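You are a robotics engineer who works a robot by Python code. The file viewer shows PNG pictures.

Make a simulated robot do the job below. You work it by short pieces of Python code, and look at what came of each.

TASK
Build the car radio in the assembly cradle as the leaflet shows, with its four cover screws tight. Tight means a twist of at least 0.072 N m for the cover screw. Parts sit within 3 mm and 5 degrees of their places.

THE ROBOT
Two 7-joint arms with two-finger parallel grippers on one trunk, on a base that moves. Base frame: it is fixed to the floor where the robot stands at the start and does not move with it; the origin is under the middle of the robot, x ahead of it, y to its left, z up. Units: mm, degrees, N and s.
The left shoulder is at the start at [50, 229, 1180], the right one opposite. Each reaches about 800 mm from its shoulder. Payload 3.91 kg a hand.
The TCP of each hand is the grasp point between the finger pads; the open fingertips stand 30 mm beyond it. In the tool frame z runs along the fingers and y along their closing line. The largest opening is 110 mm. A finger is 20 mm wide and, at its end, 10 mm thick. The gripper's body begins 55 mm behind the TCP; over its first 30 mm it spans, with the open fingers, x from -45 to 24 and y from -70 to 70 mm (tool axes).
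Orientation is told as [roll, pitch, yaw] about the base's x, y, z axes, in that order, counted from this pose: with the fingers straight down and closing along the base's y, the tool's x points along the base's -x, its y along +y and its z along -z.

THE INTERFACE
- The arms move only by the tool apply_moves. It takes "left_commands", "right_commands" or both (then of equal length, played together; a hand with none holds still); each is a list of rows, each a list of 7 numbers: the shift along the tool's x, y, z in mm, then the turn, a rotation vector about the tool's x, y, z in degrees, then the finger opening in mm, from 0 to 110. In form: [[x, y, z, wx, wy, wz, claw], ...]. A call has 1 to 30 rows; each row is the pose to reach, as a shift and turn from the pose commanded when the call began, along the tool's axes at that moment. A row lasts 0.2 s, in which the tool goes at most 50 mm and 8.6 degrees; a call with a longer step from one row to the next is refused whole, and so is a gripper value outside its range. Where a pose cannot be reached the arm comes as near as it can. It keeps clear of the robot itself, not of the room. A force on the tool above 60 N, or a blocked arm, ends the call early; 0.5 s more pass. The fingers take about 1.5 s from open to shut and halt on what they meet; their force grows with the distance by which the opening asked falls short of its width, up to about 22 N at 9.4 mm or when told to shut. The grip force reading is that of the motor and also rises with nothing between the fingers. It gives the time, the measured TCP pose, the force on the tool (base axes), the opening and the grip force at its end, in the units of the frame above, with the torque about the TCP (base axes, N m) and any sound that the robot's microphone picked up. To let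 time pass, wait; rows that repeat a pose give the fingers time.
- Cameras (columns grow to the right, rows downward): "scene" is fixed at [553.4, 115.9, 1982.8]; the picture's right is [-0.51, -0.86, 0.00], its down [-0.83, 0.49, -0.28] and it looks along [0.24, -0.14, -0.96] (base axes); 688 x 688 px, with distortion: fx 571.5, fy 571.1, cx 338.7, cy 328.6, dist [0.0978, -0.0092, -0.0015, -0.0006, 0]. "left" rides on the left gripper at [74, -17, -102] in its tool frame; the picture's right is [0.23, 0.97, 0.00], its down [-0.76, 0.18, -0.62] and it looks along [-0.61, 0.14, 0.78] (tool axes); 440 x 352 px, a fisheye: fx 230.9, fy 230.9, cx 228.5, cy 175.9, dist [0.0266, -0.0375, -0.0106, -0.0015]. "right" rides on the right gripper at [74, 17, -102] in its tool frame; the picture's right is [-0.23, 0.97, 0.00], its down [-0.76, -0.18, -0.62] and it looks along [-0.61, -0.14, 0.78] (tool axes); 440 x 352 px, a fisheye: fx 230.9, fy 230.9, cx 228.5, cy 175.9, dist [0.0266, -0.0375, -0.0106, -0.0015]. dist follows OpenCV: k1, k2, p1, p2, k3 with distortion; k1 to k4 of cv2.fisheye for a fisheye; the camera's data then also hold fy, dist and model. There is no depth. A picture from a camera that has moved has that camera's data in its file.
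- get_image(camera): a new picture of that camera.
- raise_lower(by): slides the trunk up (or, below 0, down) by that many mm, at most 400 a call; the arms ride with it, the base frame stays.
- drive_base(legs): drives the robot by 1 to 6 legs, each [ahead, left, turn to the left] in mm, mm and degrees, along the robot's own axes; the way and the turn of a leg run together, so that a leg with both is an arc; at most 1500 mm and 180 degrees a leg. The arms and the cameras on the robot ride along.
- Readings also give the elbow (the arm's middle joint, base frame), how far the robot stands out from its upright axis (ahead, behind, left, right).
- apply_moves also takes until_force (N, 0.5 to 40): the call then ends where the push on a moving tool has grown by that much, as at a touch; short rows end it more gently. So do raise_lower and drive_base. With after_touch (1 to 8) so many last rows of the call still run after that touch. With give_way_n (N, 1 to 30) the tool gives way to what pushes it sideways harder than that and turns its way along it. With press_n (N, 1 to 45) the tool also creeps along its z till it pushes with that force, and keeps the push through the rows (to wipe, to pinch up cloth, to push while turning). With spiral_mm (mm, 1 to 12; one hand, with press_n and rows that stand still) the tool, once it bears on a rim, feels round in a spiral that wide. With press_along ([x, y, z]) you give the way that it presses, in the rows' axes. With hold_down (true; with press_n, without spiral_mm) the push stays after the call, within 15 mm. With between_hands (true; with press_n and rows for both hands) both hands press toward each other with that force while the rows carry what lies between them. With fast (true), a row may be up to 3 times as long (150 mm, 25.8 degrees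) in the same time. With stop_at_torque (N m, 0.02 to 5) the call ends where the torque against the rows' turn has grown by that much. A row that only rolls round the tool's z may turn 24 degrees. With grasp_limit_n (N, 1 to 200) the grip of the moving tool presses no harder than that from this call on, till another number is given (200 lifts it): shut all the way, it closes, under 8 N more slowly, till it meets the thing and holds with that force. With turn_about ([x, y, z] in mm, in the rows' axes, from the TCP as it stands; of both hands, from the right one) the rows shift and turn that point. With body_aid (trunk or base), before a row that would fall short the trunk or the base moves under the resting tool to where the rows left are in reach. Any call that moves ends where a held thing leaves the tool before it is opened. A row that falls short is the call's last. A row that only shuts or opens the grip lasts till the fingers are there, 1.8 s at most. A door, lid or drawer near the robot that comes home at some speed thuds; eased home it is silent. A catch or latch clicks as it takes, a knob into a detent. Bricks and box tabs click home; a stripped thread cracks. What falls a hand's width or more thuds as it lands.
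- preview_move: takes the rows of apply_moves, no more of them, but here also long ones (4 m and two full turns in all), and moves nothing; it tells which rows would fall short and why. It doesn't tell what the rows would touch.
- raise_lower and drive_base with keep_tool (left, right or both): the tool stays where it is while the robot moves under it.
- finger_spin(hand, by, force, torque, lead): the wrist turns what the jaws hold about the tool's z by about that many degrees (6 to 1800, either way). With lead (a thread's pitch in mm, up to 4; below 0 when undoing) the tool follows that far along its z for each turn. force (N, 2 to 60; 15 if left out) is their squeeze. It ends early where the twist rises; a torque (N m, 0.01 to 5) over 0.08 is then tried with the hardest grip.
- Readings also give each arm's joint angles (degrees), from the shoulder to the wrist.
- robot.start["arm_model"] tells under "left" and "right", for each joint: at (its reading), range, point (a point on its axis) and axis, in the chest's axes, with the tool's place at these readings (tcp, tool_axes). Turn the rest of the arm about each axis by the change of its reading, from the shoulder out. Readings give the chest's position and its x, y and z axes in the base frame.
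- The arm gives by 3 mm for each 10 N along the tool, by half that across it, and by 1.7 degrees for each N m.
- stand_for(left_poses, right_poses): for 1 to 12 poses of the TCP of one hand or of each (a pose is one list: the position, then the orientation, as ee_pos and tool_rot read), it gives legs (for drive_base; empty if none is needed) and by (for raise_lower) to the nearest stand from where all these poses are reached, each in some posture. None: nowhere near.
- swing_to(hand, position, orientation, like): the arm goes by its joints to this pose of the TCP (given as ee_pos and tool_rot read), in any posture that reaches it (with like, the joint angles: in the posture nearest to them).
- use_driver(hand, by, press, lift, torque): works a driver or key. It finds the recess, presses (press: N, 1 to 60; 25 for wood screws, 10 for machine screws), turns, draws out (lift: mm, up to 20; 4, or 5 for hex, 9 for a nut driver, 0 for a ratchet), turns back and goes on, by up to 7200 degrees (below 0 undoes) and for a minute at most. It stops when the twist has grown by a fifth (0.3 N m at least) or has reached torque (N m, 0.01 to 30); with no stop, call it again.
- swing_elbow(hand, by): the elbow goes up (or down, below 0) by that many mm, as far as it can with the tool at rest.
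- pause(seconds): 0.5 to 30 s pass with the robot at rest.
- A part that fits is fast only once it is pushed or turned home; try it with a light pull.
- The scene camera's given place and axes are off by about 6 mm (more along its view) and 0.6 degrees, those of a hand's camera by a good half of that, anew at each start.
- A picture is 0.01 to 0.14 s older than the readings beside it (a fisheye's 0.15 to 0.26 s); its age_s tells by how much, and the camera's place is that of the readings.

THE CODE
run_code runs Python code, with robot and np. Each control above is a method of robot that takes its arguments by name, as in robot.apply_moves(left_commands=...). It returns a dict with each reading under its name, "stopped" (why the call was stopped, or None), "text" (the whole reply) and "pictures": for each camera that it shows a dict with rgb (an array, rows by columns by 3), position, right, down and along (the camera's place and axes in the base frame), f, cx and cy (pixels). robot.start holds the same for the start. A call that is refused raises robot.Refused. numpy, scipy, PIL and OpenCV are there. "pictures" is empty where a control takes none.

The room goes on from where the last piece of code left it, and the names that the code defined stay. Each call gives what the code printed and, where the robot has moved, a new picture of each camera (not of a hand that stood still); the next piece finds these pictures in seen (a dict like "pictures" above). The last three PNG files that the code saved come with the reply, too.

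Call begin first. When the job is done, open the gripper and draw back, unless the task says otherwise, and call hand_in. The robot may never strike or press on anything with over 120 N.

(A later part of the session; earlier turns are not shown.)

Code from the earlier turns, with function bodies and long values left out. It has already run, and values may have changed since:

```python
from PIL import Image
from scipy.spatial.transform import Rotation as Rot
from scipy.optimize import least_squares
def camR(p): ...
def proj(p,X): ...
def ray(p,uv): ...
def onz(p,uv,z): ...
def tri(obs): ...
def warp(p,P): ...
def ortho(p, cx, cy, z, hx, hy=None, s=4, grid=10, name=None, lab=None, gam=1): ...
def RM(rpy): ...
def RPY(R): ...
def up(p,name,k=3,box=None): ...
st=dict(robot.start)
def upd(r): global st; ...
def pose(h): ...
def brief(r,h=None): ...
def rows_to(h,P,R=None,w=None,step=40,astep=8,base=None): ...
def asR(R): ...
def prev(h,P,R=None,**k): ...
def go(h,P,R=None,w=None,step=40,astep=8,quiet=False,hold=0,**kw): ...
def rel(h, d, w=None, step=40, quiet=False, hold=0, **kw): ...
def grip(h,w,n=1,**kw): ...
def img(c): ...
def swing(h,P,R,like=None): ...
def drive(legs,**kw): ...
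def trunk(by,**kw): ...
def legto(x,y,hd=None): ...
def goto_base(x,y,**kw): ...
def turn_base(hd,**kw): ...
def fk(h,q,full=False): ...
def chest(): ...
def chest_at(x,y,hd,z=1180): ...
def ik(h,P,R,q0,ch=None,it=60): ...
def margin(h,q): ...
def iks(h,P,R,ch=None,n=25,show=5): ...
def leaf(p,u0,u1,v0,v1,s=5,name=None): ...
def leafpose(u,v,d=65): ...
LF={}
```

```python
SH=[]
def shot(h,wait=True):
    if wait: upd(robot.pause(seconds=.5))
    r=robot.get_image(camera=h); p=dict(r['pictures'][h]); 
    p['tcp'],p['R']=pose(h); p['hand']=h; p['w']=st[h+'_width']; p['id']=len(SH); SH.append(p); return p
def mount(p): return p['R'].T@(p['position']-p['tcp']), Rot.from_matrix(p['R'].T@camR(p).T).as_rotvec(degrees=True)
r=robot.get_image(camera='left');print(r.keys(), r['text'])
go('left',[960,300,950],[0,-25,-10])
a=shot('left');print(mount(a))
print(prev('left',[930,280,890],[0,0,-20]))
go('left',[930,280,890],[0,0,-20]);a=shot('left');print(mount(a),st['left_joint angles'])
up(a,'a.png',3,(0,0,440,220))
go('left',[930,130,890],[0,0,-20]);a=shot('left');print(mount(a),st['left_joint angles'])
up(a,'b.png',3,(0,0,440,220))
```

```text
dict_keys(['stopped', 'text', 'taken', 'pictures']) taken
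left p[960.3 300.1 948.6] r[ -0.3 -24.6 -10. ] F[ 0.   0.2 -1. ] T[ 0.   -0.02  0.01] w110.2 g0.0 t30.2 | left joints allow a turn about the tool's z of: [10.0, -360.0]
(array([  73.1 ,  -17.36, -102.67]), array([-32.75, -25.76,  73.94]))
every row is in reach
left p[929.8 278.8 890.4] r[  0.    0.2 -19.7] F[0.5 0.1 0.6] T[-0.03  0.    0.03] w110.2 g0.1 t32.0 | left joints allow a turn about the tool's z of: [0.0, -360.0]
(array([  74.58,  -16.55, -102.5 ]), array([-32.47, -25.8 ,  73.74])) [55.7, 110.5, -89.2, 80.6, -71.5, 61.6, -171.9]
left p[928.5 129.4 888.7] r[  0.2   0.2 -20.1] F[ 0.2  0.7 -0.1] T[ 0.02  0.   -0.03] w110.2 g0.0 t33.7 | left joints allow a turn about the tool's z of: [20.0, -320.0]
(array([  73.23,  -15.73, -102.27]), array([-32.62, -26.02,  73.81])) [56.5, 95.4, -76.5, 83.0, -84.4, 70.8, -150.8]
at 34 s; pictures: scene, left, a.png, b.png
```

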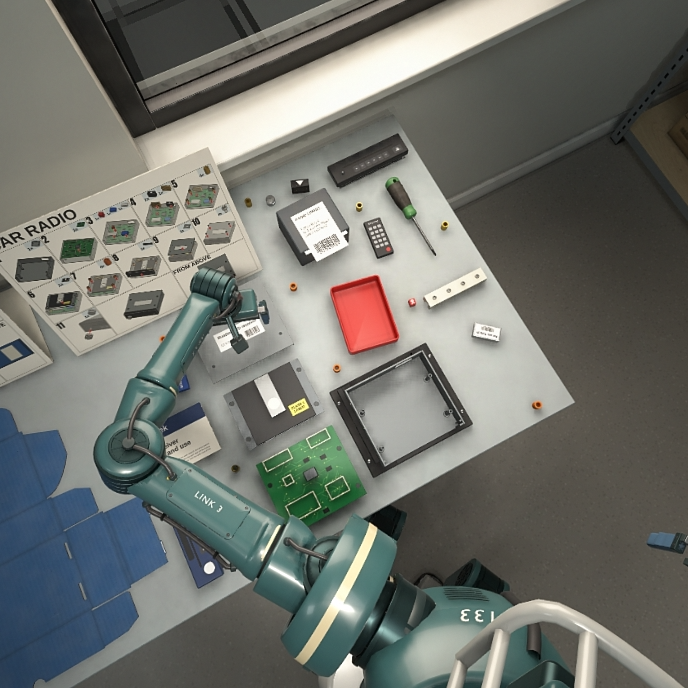

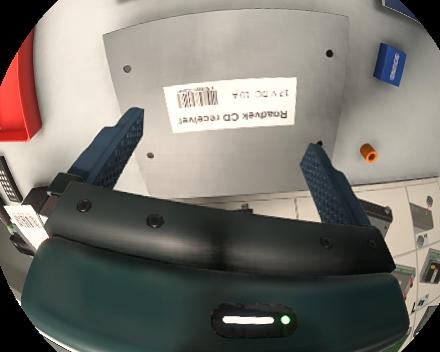

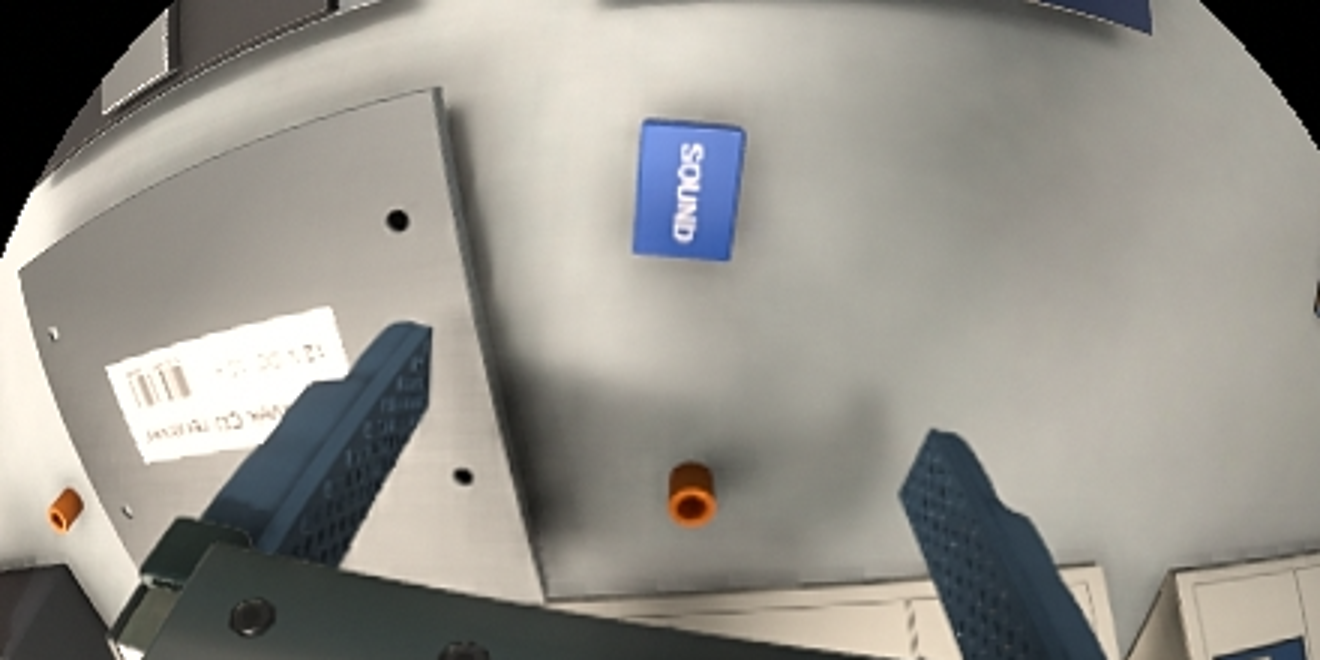

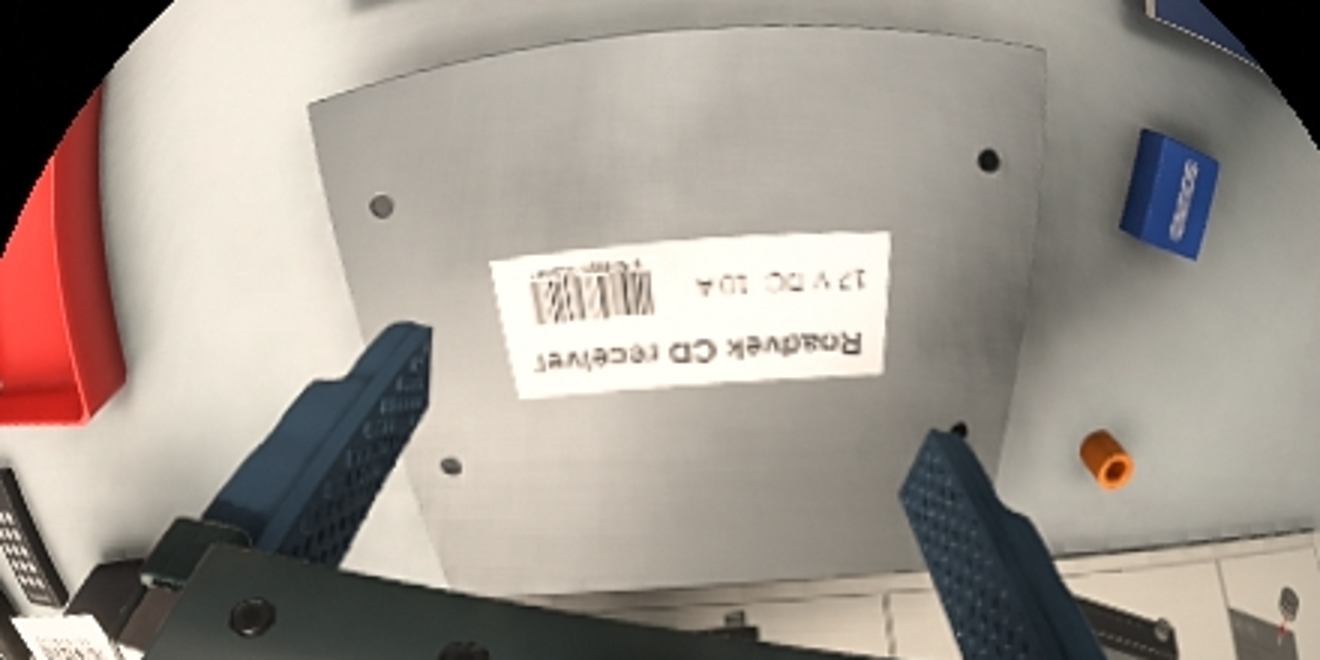

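```python
for P,y in [([800,140,900],-30),([700,140,900],-60)]:
    print(prev('left',P,[0,0,y]))
go('left',[800,130,900],[0,0,-30]);a=shot('left');print(st['left_joint angles'])
up(a,'a.png',3,(0,0,440,220))
go('left',[780,-20,900],[0,0,-45]);a=shot('left');print(st['left_joint angles'])
up(a,'b.png',3,(0,0,440,220))
print(prev('left',[640,-90,910],[0,0,-45]))
go('left',[640,-90,910],[0,0,-45]);a=shot('left');print(st['left_joint angles'])
up(a,'c.png',3,(0,0,440,220))
```

```text
every row is in reach
every row is in reach
left p[801.4 131.6 900.4] r[  0.   -0.5 -29.8] F[-0.3  1.3  0.6] T[-0.02  0.   -0.03] w110.2 g0.2 t35.4 | left joints allow a turn about the tool's z of: [30.0, -310.0]
[54.8, 109.5, -79.3, 116.5, -90.0, 64.3, -139.5]
left p[776.9 -20.8 898.2] r[  0.    0.2 -45.4] F[-0.5 -0.1  0.1] T[-0.01 -0.02 -0.02] w110.2 g0.1 t37.1 | left joints allow a turn about the tool's z of: [30.0, -300.0]
[56.9, 82.2, -68.3, 108.8, -97.6, 80.8, -136.6]
every row is in reach
left p[639.4 -89.1 911.2] r[  0.3  -0.1 -45.1] F[-0.3 -1.2 -1.2] T[ 0.02 -0.02  0.04] w110.2 g0.0 t38.8 | left joints allow a turn about the tool's z of: [60.0, -280.0]
[64.2, 64.2, -72.7, 121.2, -102.6, 90.5, -107.7]
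at 39 s; pictures: scene, left, a.png, b.png, c.png
```

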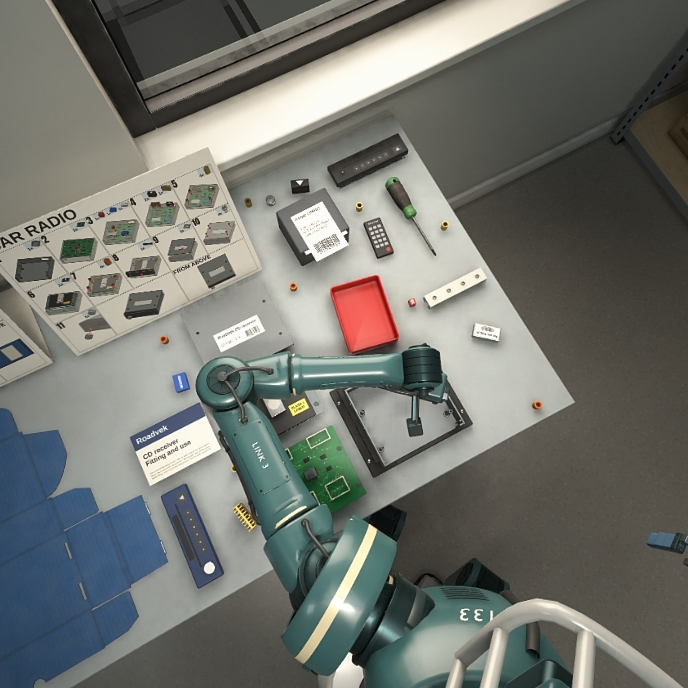

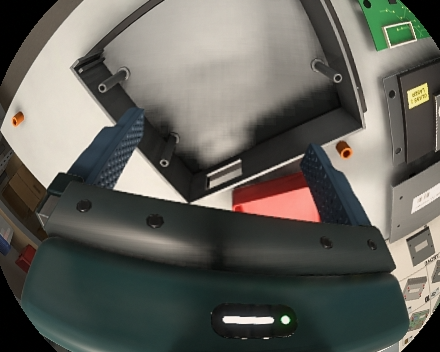

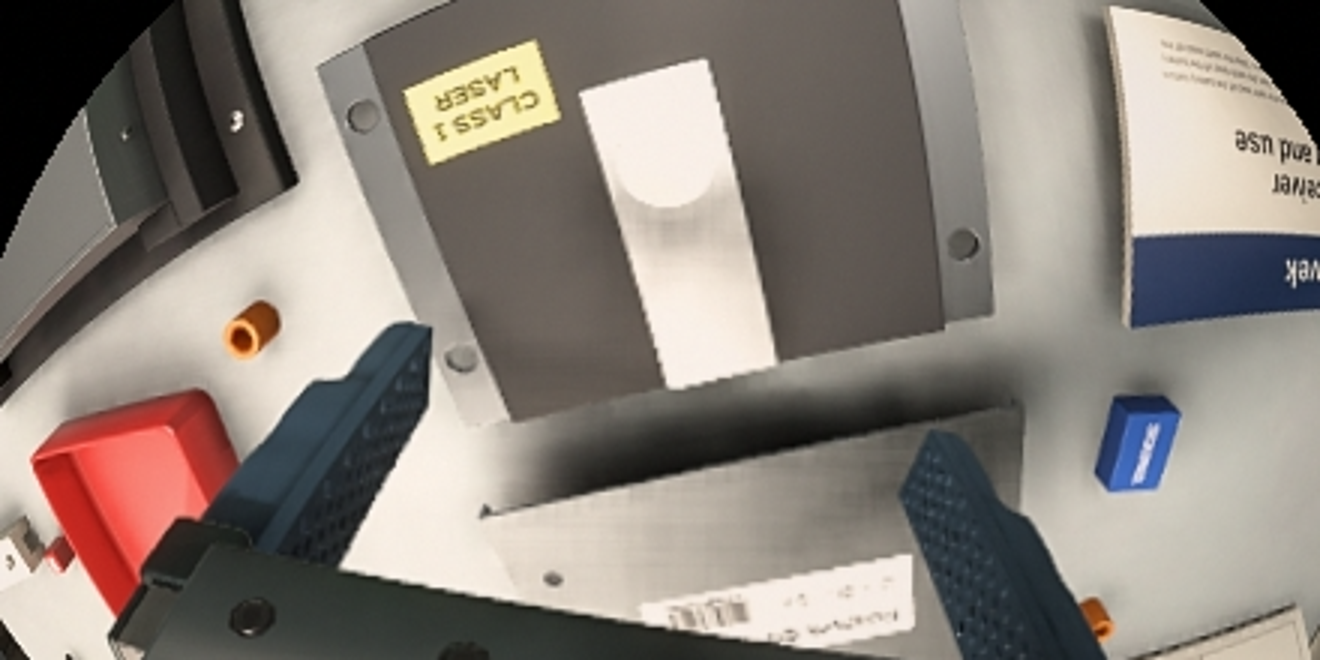

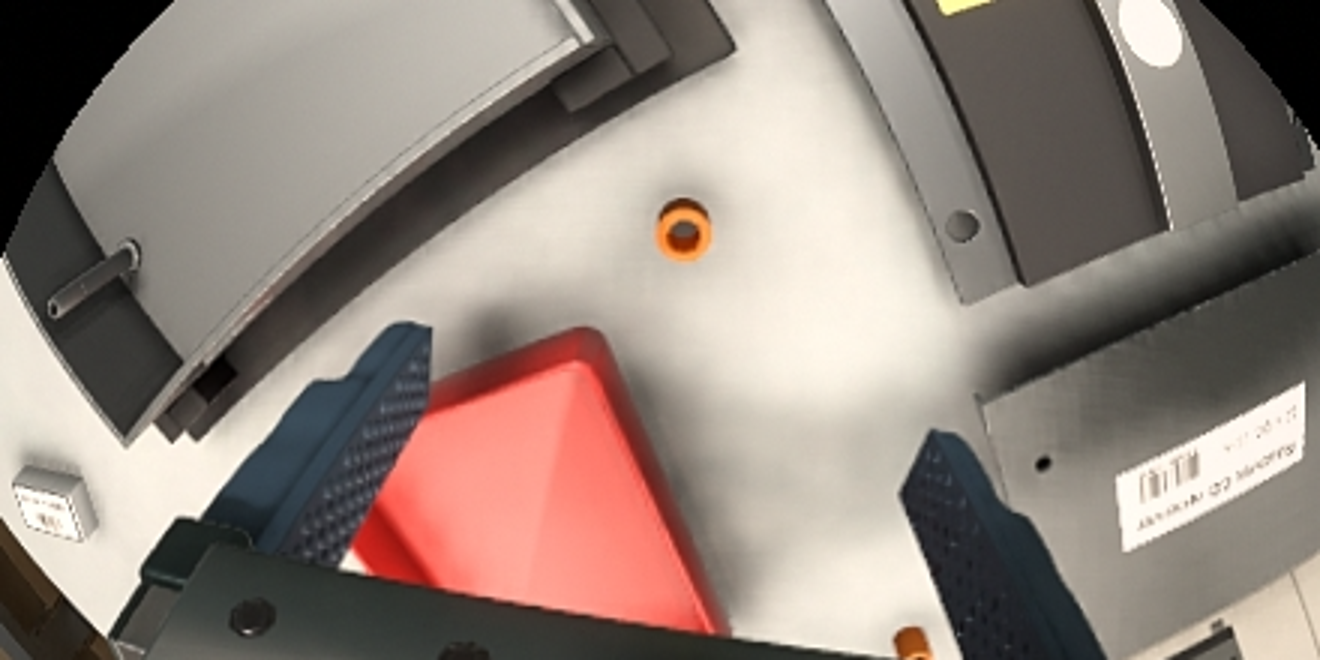

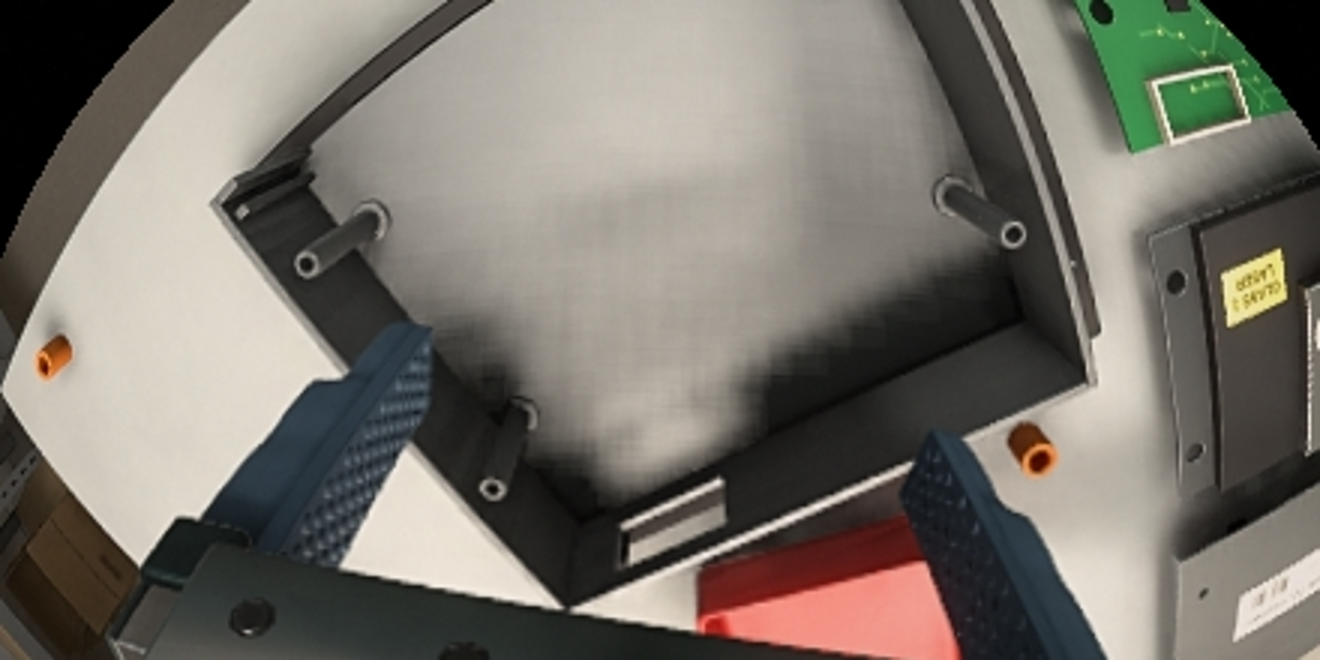

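```python
go('left',[600,-150,1050],[0,0,-62])
goto_base(170,0); turn_base(0); goto_base(185,-160)
print(st['left_joint angles'])
print(prev('left',[620,150,900],[0,0,0]))
```

```text
left p[ 599.6 -150.5 1051.1] r[  0.1  -0.1 -61.9] F[ 0.6 -0.1 -0.7] T[-0.01 -0.01  0.  ] w110.2 g0.0 t40.5 | left joints allow a turn about the tool's z of: [50.0, -290.0]
left p[ 541.5 -271.6 1051. ] r[  0.1  -0.1 -61.8] F[0.  0.2 0.1] T[-0.01  0.   -0.01] w110.2 g0.1 right p[ 135.4 -412.9 1057.8] r[ -0.1   0.  -62.4] F[-0.2 -0.1  0.8] T[ 0.   -0.03  0.01] w109.8 g0.0 t42.4
base [169.6, 1.3, -62.5] out [458.0, 295.0, 518.0, 541.0]
left p[ 585.7  198.7 1049.8] r[ 0.2 -0.1  0.2] F[0.7 0.8 0.3] T[ 0.   -0.02 -0.01] w110.2 g0.0 right p[ 520.7 -225.1 1058.1] r[-0.1 -0.1 -0.4] F[ 0.2 -0.5  0.1] T[ 0.   -0.01 -0.03] w109.8 g0.1 t45.6
base [171.6, -4.4, -0.3] out [458.0, 295.0, 518.0, 541.0]
left p[ 599.4   43.1 1050.7] r[ 0.2 -0.1  0.2] F[ 0.2 -0.3  0.5] T[-0.01  0.    0.01] w110.2 g0.0 right p[ 535.3 -383.1 1058.8] r[ 0.  -0.1 -0.4] F[ 0.2 -0.6  0.7] T[ 0.04  0.02 -0.01] w109.8 g0.1 t47.5
base [187.8, -159.3, -0.5] out [458.0, 295.0, 517.0, 542.0]
[88.3, 49.4, -73.7, 112.8, -85.3, 104.3, -115.7]
every row is in reach
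at 48 s; pictures: scene, right, left
```

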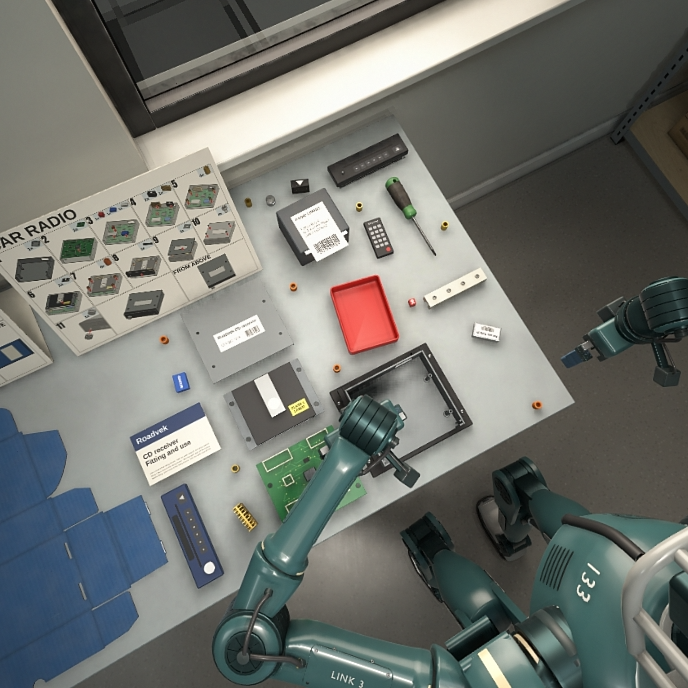

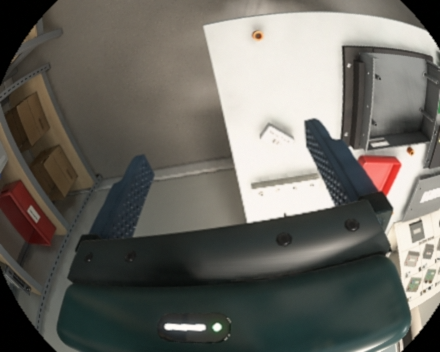

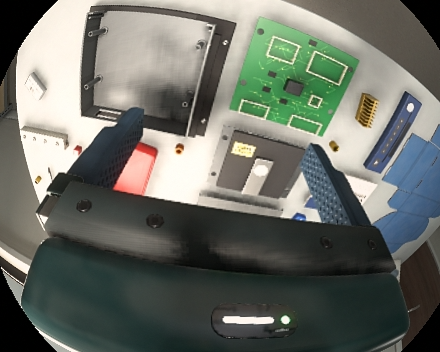

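```python
CAL=[]
poses=[([600,150,890],[0,0,0]),([590,150,960],[0,0,0]),([620,190,880],[0,0,-45]),([610,160,880],[0,0,-90]),([610,170,950],[0,0,-90]),([610,150,890],[0,0,-135]),([620,150,885],[0,0,-180]),([620,150,950],[0,0,-180]),([610,150,900],[0,0,-225]),([620,130,900],[0,0,-120]),([610,150,900],[15,0,-60]),([600,150,900],[0,12,-10])]
for P,r in poses:
    t=prev('left',P,r)
    if 'every' not in t: print(P,r,t); continue
    go('left',P,r,quiet=True); a=shot('left'); CAL.append(a); print(a['id'],a['tcp'],RPY(a['R']),mount(a)[0],st['left_joint angles'])
def sheet(ims,name,n=3):
    w,h=ims[0].size; m=(len(ims)+n-1)//n; o=Image.new('RGB',(w*n,h*m))
    for i,im in enumerate(ims): o.paste(im,((i%n)*w,(i//n)*h))
    o.save(name)
sheet([ortho(a,610,150,787,100,s=2,grid=20) for a in CAL],'a.png',4)
```

```text
6 [601.4 146.5 890.2] [ 0.2 -0.1  0.2] [  74.68  -16.09 -100.69] [69.1, 65.2, -80.8, 110.3, -101.7, 83.7, -134.4]
7 [589.3 152.7 960.1] [-0.3  0.  -0.3] [  74.22  -16.92 -102.21] [75.2, 68.7, -75.6, 114.9, -94.3, 92.5, -134.5]
[620, 190, 880] [0, 0, -45] left hand would fall short: row 5, 6 (row 5: joint 7 at its end (1 is at the shoulder); short by 11.0 mm and 5.0 degrees; another posture of the arm reaches the last pose; with body_aid the robot looks for a place from which the rows are in reach)
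[610, 160, 880] [0, 0, -90] left hand would fall short: row 6, 7, 8, 9, 10, 11, 12 (row 6: joint 7 at its end (1 is at the shoulder); short by 7.0 mm and 8.0 degrees; another posture of the arm reaches the last pose; with body_aid the robot looks for a place from which the rows are in reach)
[610, 170, 950] [0, 0, -90] left hand would fall short: row 6, 7, 8, 9, 10, 11, 12 (row 6: joint 7 at its end (1 is at the shoulder); short by 4.0 mm and 8.0 degrees; another posture of the arm reaches the last pose; with body_aid the robot looks for a place from which the rows are in reach)
[610, 150, 890] [0, 0, -135] left hand would fall short: row 6, 7, 8, 9, 10, 11, 12, 13, 14, 15, 16, 17 (row 6: joint 7 at its end (1 is at the shoulder); short by 5.0 mm and 9.0 degrees; another posture of the arm reaches the last pose; with body_aid the robot looks for a place from which the rows are in reach)
[620, 150, 885] [0, 0, -180] left hand would fall short: row 6, 7, 8, 9, 10, 11, 12, 13, 14, 15, 16, 17, 18, 19, 20, 21, 22, 23 (row 6: joint 7 at its end (1 is at the shoulder); short by 4.0 mm and 8.0 degrees; another posture of the arm reaches the last pose; with body_aid the robot looks for a place from which the rows are in reach)
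[620, 150, 950] [0, 0, -180] left hand would fall short: row 6, 7, 8, 9, 10, 11, 12, 13, 14, 15, 16, 17, 18, 19, 20, 21, 22, 23 (row 6: joint 7 at its end (1 is at the shoulder); short by 3.0 mm and 8.0 degrees; another posture of the arm reaches the last pose; with body_aid the robot looks for a place from which the rows are in reach)
8 [609.7 148.6 899.2] [  0.2   0.  135.2] [  74.38  -17.84 -101.66] [69.7, 64.3, -78.6, 108.7, -100.2, 86.3, -0.6]
9 [619.4 131.1 900.6] [   0.     0.2 -120.1] [  73.26  -17.41 -102.74] [65.8, 60.1, -73.2, 107.2, -102.7, 89.4, 105.8]
10 [610.9 149.1 900.6] [ 15.    0.  -59.9] [  74.18  -16.85 -101.  ] [61.6, 66.0, -72.1, 118.9, -118.6, 86.0, 172.5]
[600, 150, 900] [0, 12, -10] left hand would fall short: row 3, 4, 5, 6, 7 (row 3: joint 6, 7 at its end (1 is at the shoulder); short by 2.0 mm and 4.0 degrees; another posture of the arm reaches the last pose; with body_aid the robot looks for a place from which the rows are in reach)
at 62 s; pictures: scene, left, a.png
```

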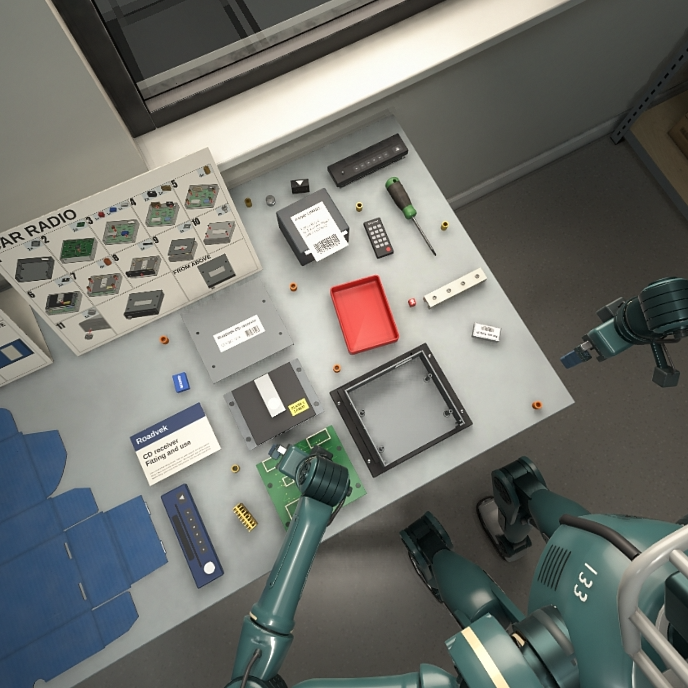

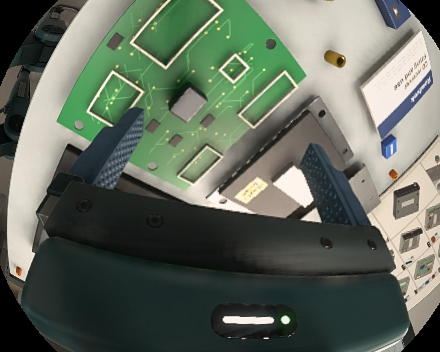

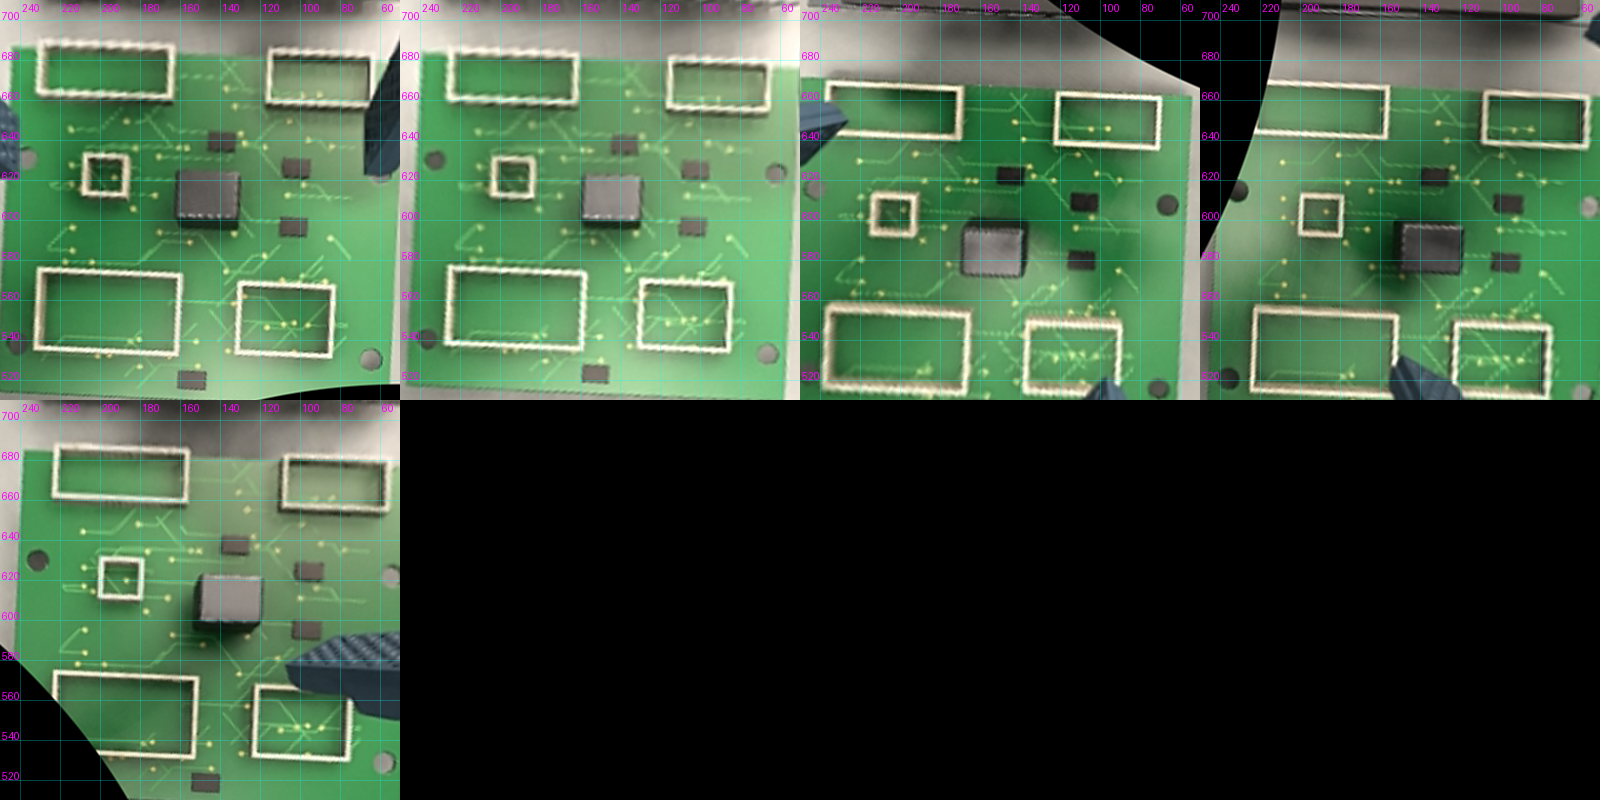

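```python
poses=[([600,150,890],[0,0,270]),([600,150,950],[0,0,240]),([600,150,890],[0,0,180]),([600,150,950],[0,0,170]),([600,150,900],[12,0,130]),([600,150,890],[0,0,90]),([600,150,950],[0,0,80]),([600,150,880],[0,0,45]),([600,150,900],[0,-15,10]),([600,150,865],[0,0,0])]
for P,r in poses:
    t=prev('left',P,r)
    if 'every' not in t: print(P,r,t); continue
    go('left',P,r,quiet=True); a=shot('left'); CAL.append(a); print(a['id'],a['tcp'],RPY(a['R']),mount(a)[0],st['left_joint angles'])
sheet([ortho(a,600,150,802,100,s=2,grid=20) for a in CAL],'a.png',4)
```

```text
11 [598.4 150.2 889.5] [  0.   -0.3 -90.1] [  75.74  -14.73 -102.5 ] [62.5, 65.4, -71.9, 110.7, -102.8, 87.1, 134.0]
12 [601.9 149.3 950.9] [  -0.4    0.3 -120.2] [  74.64  -18.51 -101.98] [70.1, 65.5, -70.2, 112.2, -97.1, 95.0, 105.1]
13 [598.9 150.4 888.1] [   0.     0.3 -180. ] [  75.54  -17.5  -103.41] [64.1, 65.4, -74.3, 110.8, -102.8, 86.1, 44.8]
14 [600.9 151.4 952.7] [  0.5  -0.1 170.3] [  73.88  -16.34 -101.38] [71.9, 66.3, -72.1, 112.1, -95.9, 93.6, 35.0]
15 [599.4 146.9 897.4] [ 11.8  -0.2 129.9] [  73.69  -18.89 -101.57] [65.8, 63.5, -73.6, 102.3, -89.9, 89.7, -12.5]
16 [600.3 152.1 890.4] [-0.  -0.2 90.1] [  73.58  -17.87 -101.46] [65.3, 65.5, -75.4, 110.4, -102.4, 86.1, -45.5]
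17 [600.5 149.3 953.1] [ 0.   0.  80.1] [  72.4   -17.31 -100.3 ] [72.4, 66.5, -73.2, 112.7, -96.2, 93.1, -54.7]
18 [600.1 149.9 878.4] [ 0.1  0.1 44.5] [  74.13  -17.02 -101.4 ] [65.3, 65.0, -78.0, 109.7, -103.1, 83.7, -90.8]
19 [598.5 150.5 899.2] [ -0.1 -15.1  10.6] [  72.42  -18.21 -100.3 ] [65.7, 71.3, -78.9, 121.9, -116.5, 76.8, -116.3]
20 [600.8 150.1 865.6] [-0.1  0.1 -0.3] [  73.29  -16.66 -101.74] [65.5, 64.6, -80.4, 108.8, -103.9, 81.4, -135.7]
at 81 s; pictures: scene, left, a.png
```

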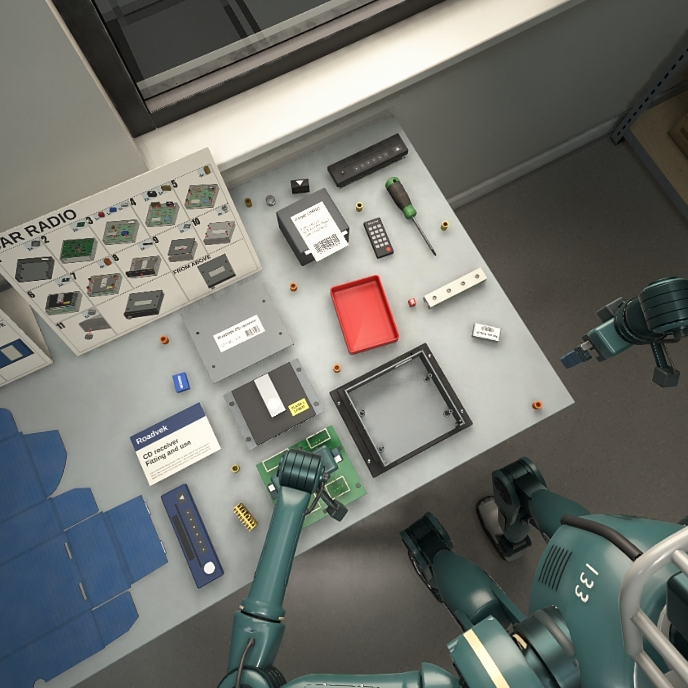

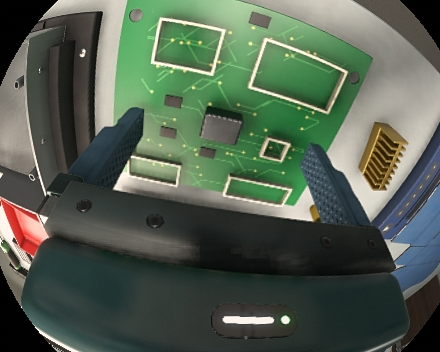

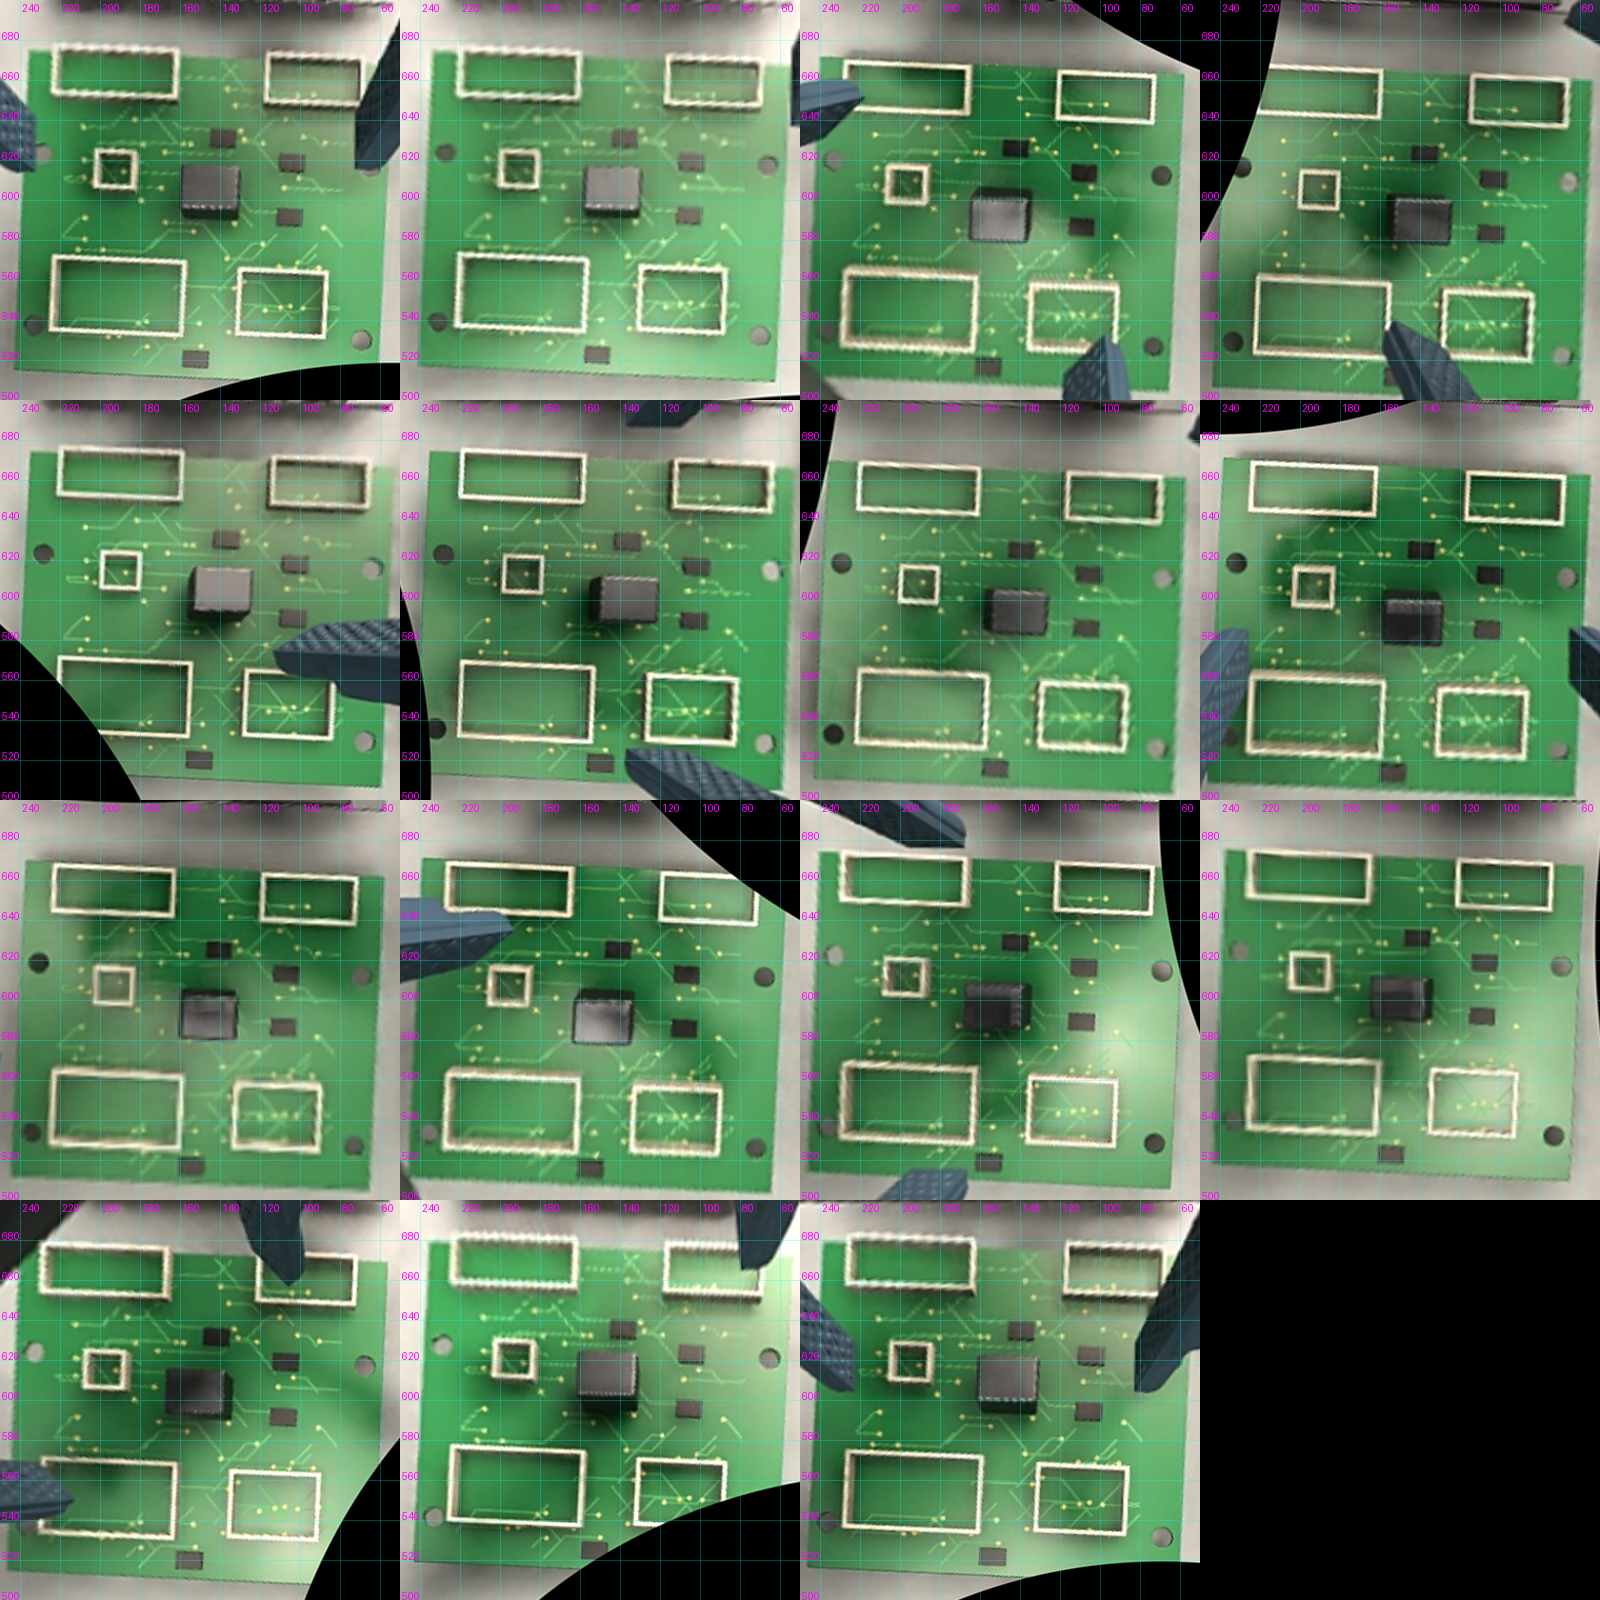

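```python
from scipy import ndimage as ndi
def oarr(p,cx,cy,z,hx,hy=None,s=4): return np.array(ortho(p,cx,cy,z,hx,hy,s,grid=0))
def dots(p,z=802,cx=595,cy=150,h=100,s=4):
    im=oarr(p,cx,cy,z,h,s=s).astype(float)
    y=im[...,0]-im[...,2]
    d=ndi.gaussian_filter(y,0.8*s)-ndi.gaussian_filter(y,2*s)
    g=ndi.gaussian_filter(im[...,1]-im[...,2],3*s)
    mx=(d==ndi.maximum_filter(d,int(3*s)))&(d>4)&(g>20)
    out=[]
    for i,j in zip(*np.nonzero(mx)):
        if min(i,j)<6 or max(i,j)>d.shape[0]-7: continue
        di=.5*(d[i-1,j]-d[i+1,j])/(d[i-1,j]-2*d[i,j]+d[i+1,j]); dj=.5*(d[i,j-1]-d[i,j+1])/(d[i,j-1]-2*d[i,j]+d[i,j+1])
        hxx=d[i-3,j]-2*d[i,j]+d[i+3,j];hyy=d[i,j-3]-2*d[i,j]+d[i,j+3];hxy=(d[i+3,j+3]+d[i-3,j-3]-d[i+3,j-3]-d[i-3,j+3])/4
        ev=np.linalg.eigvalsh([[hxx,hxy],[hxy,hyy]])
        if ev[1]/ev[0]<0.4: continue
        out.append([cx+h-(i+di+.5)/s,cy+h-(j+dj+.5)/s,z])
    return np.array(out)
DD=[dots(a) for a in CAL]; print([len(d) for d in DD])
from scipy.spatial import cKDTree
ref=DD[0]
def align(src,ref,rad=18):
    df=(ref[None,:,:2]-src[:,None,:2]).reshape(-1,2); df=df[np.abs(df).max(1)<rad]
    t=cKDTree(df); cnt=np.array([len(x) for x in t.query_ball_point(df,1.5)]); sh=df[cnt.argmax()]
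    X=np.c_[src[:,:2]-src[:,:2].mean(0),np.ones(len(src))]; cur=src[:,:2]+sh; T=cKDTree(ref[:,:2])
    for thr in (2.5,2,1.5,1.2,1.0):
        dd,ii=T.query(cur); m=dd<thr; A_=np.linalg.lstsq(X[m],ref[ii[m],:2],rcond=None)[0]; cur=X@A_
    dd,ii=T.query(cur); m=dd<1.0
    return np.nonzero(m)[0],ii[m]
OB=[]
for k,(a,d) in enumerate(zip(CAL,DD)):
    i,j=align(d,ref); uv=proj(a,d[i]); OB+=[(k,jj,u) for jj,u in zip(j,uv)]; print(len(i),end=' ')
cnt=np.bincount([o[1] for o in OB],minlength=len(ref)); OB=[o for o in OB if cnt[o[1]]>=6]; ids=sorted({o[1] for o in OB}); print(len(ids))
ok_=np.array([o[0] for o in OB]); oj=np.array([ids.index(o[1]) for o in OB]); ouv=np.array([o[2] for o in OB])
def withpose(p,pos,Rc):
    q=dict(p); q['position']=pos; q['right'],q['down'],q['along']=Rc; return q
M0=np.mean([mount(a)[0] for a in CAL],0); MR0=Rot.from_rotvec(np.mean([mount(a)[1] for a in CAL],0),degrees=True).as_matrix(); print(M0)
NC=len(CAL)
def unpack(x): return x[:3],x[3:6],x[6],x[7:7+6*NC].reshape(NC,6),x[7+6*NC:].reshape(-1,2)
def campose(a,dt,dr,e):
    Rc=camR(a).T; pos=a['position']+a['R']@dt+e[:3]
    Rc=Rot.from_rotvec(e[3:],degrees=True).as_matrix()@Rc@Rot.from_rotvec(dr,degrees=True).as_matrix()
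    return withpose(a,pos,Rc.T)
def res(x):
    dt,dr,z,E_,XY=unpack(x); X=np.c_[XY,np.full(len(XY),z)]; r=[]
    for k,a in enumerate(CAL):
        m=ok_==k; r.append(((proj(campose(a,dt,dr,E_[k]),X[oj[m]])-ouv[m])/0.25).ravel())
    r.append((E_/[.6,.6,.6,.12,.12,.12]).ravel())
    return np.concatenate(r)
x0=np.r_[np.zeros(6),802,np.zeros(6*NC),(ref[ids,:2]-[4,0]).ravel()]
sol=least_squares(res,x0,loss='soft_l1'); dt,dr,zb,E_,BXY=unpack(sol.x)
print(dt,dr,zb,'rms px',np.sqrt(np.mean(sol.fun[:-6*NC]**2))*.25)
cov=np.linalg.inv(sol.jac.T@sol.jac);print(np.sqrt(np.diag(cov))[:7])
for k,a in enumerate(CAL):
    q=campose(a,dt,dr,E_[k]); 
    print(E_[k], ' tcp err', q['position']-(a['tcp']+a['R']@(M0+dt)))
```

```text
[87, 96, 71, 76, 58, 76, 74, 84, 58, 73, 70, 59, 69, 72, 77]
87 54 49 49 49 51 46 52 43 48 48 48 53 55 59 57
[  74.    -17.21 -101.62]
[-2.22  0.55 -1.88] [-0.24  0.3   0.47] 819.1928857339885 rms px 0.13867590319041873
[0.57 0.7  2.27 0.06 0.32 0.37 2.3 ]
[ 0.43  0.14  0.66  0.06 -0.14 -0.03]  tcp err [-0.25  1.26 -0.28]
[-0.16 -0.17 -0.18 -0.04  0.08 -0.04]  tcp err [-0.37  0.12  0.41]
[0.02 0.05 0.36 0.03 0.03 0.08]  tcp err [0.74 0.23 0.39]
[ 0.64  0.2  -0.71  0.08 -0.17  0.02]  tcp err [ 0.1  -0.34  0.41]
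[ 0.23  0.32  0.4   0.03 -0.08 -0.01]  tcp err [ 0.58  0.73 -0.11]
[-1.23 -1.02 -0.15  0.01  0.08 -0.04]  tcp err [1.25 0.72 0.71]
[ 0.16 -0.52 -0.47 -0.01 -0.08 -0.02]  tcp err [-0.63  0.69 -0.1 ]
[-0.53  0.1  -0.88  0.07 -0.05  0.07]  tcp err [1.   0.39 0.91]
[ 0.6   0.32 -0.03  0.09 -0.12  0.02]  tcp err [ 0.33 -0.51 -0.27]
[0.1  0.1  0.51 0.07 0.04 0.1 ]  tcp err [1.15 1.39 0.11]
[ 0.18 -0.01  0.42  0.08 -0.04 -0.06]  tcp err [0.84 0.41 0.25]
[-0.48 -0.33  0.06  0.    0.1  -0.03]  tcp err [-0.11  1.23 -1.26]
[ 0.57  0.22 -0.31 -0.   -0.   -0.09]  tcp err [ 0.33  0.26 -0.54]
[-0.63  0.6   1.06  0.03 -0.05  0.05]  tcp err [ 1.39 -0.04  0.19]
[-0.52 -0.55 -0.62 -0.04 -0.02  0.  ]  tcp err [ 0.19 -0.01 -0.51]
at 81 s; pictures: none, as the robot has not moved
```

```python
MT={'left':(M0.copy(),MR0.copy())}; MC={'left':(dt.copy(),dr.copy())}
def fix(a):
    # fuse given camera pose and TCP reading, apply the mount correction
    h=a['hand']; m0,mr=MT[h]; dt_,dr_=MC[h]
    Rc1=camR(a).T; Rc2=a['R']@mr
    Rc=Rot.from_matrix(np.array([Rc1,Rc2])).mean().as_matrix(); Rt=Rc@mr.T
    pos=.5*(a['position']+a['tcp']+Rt@m0)
    q=withpose(a,pos+Rt@dt_,(Rc@Rot.from_rotvec(dr_,degrees=True).as_matrix()).T); q['tcp']=pos-Rt@m0; q['R']=Rt; q['raw']=a
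    return q
b=fix(CAL[-1]); ortho(b,592,148,819.2,90,95,s=7,grid=10,name='a.png')
rel('left',[0,0,25]); grip('left',0)
a=shot('left'); up(a,'b.png',6,(140,60,320,200))
```

```text
left p[602.  149.5 889.1] r[-0.1  0.  -0.3] F[-0.4 -0.5 -0.2] T[-0.01  0.01  0.04] w110.2 g0.0 t81.2 | left joints allow a turn about the tool's z of: [30.0, -310.0]
left p[601.9 149.4 889.2] r[-0.1  0.1 -0.3] F[-0.8  0.  -0.1] T[0.   0.   0.01] w0.1 g17.3 t82.7 | left joints allow a turn about the tool's z of: [30.0, -310.0]
at 83 s; pictures: scene, left, a.png, b.png
```

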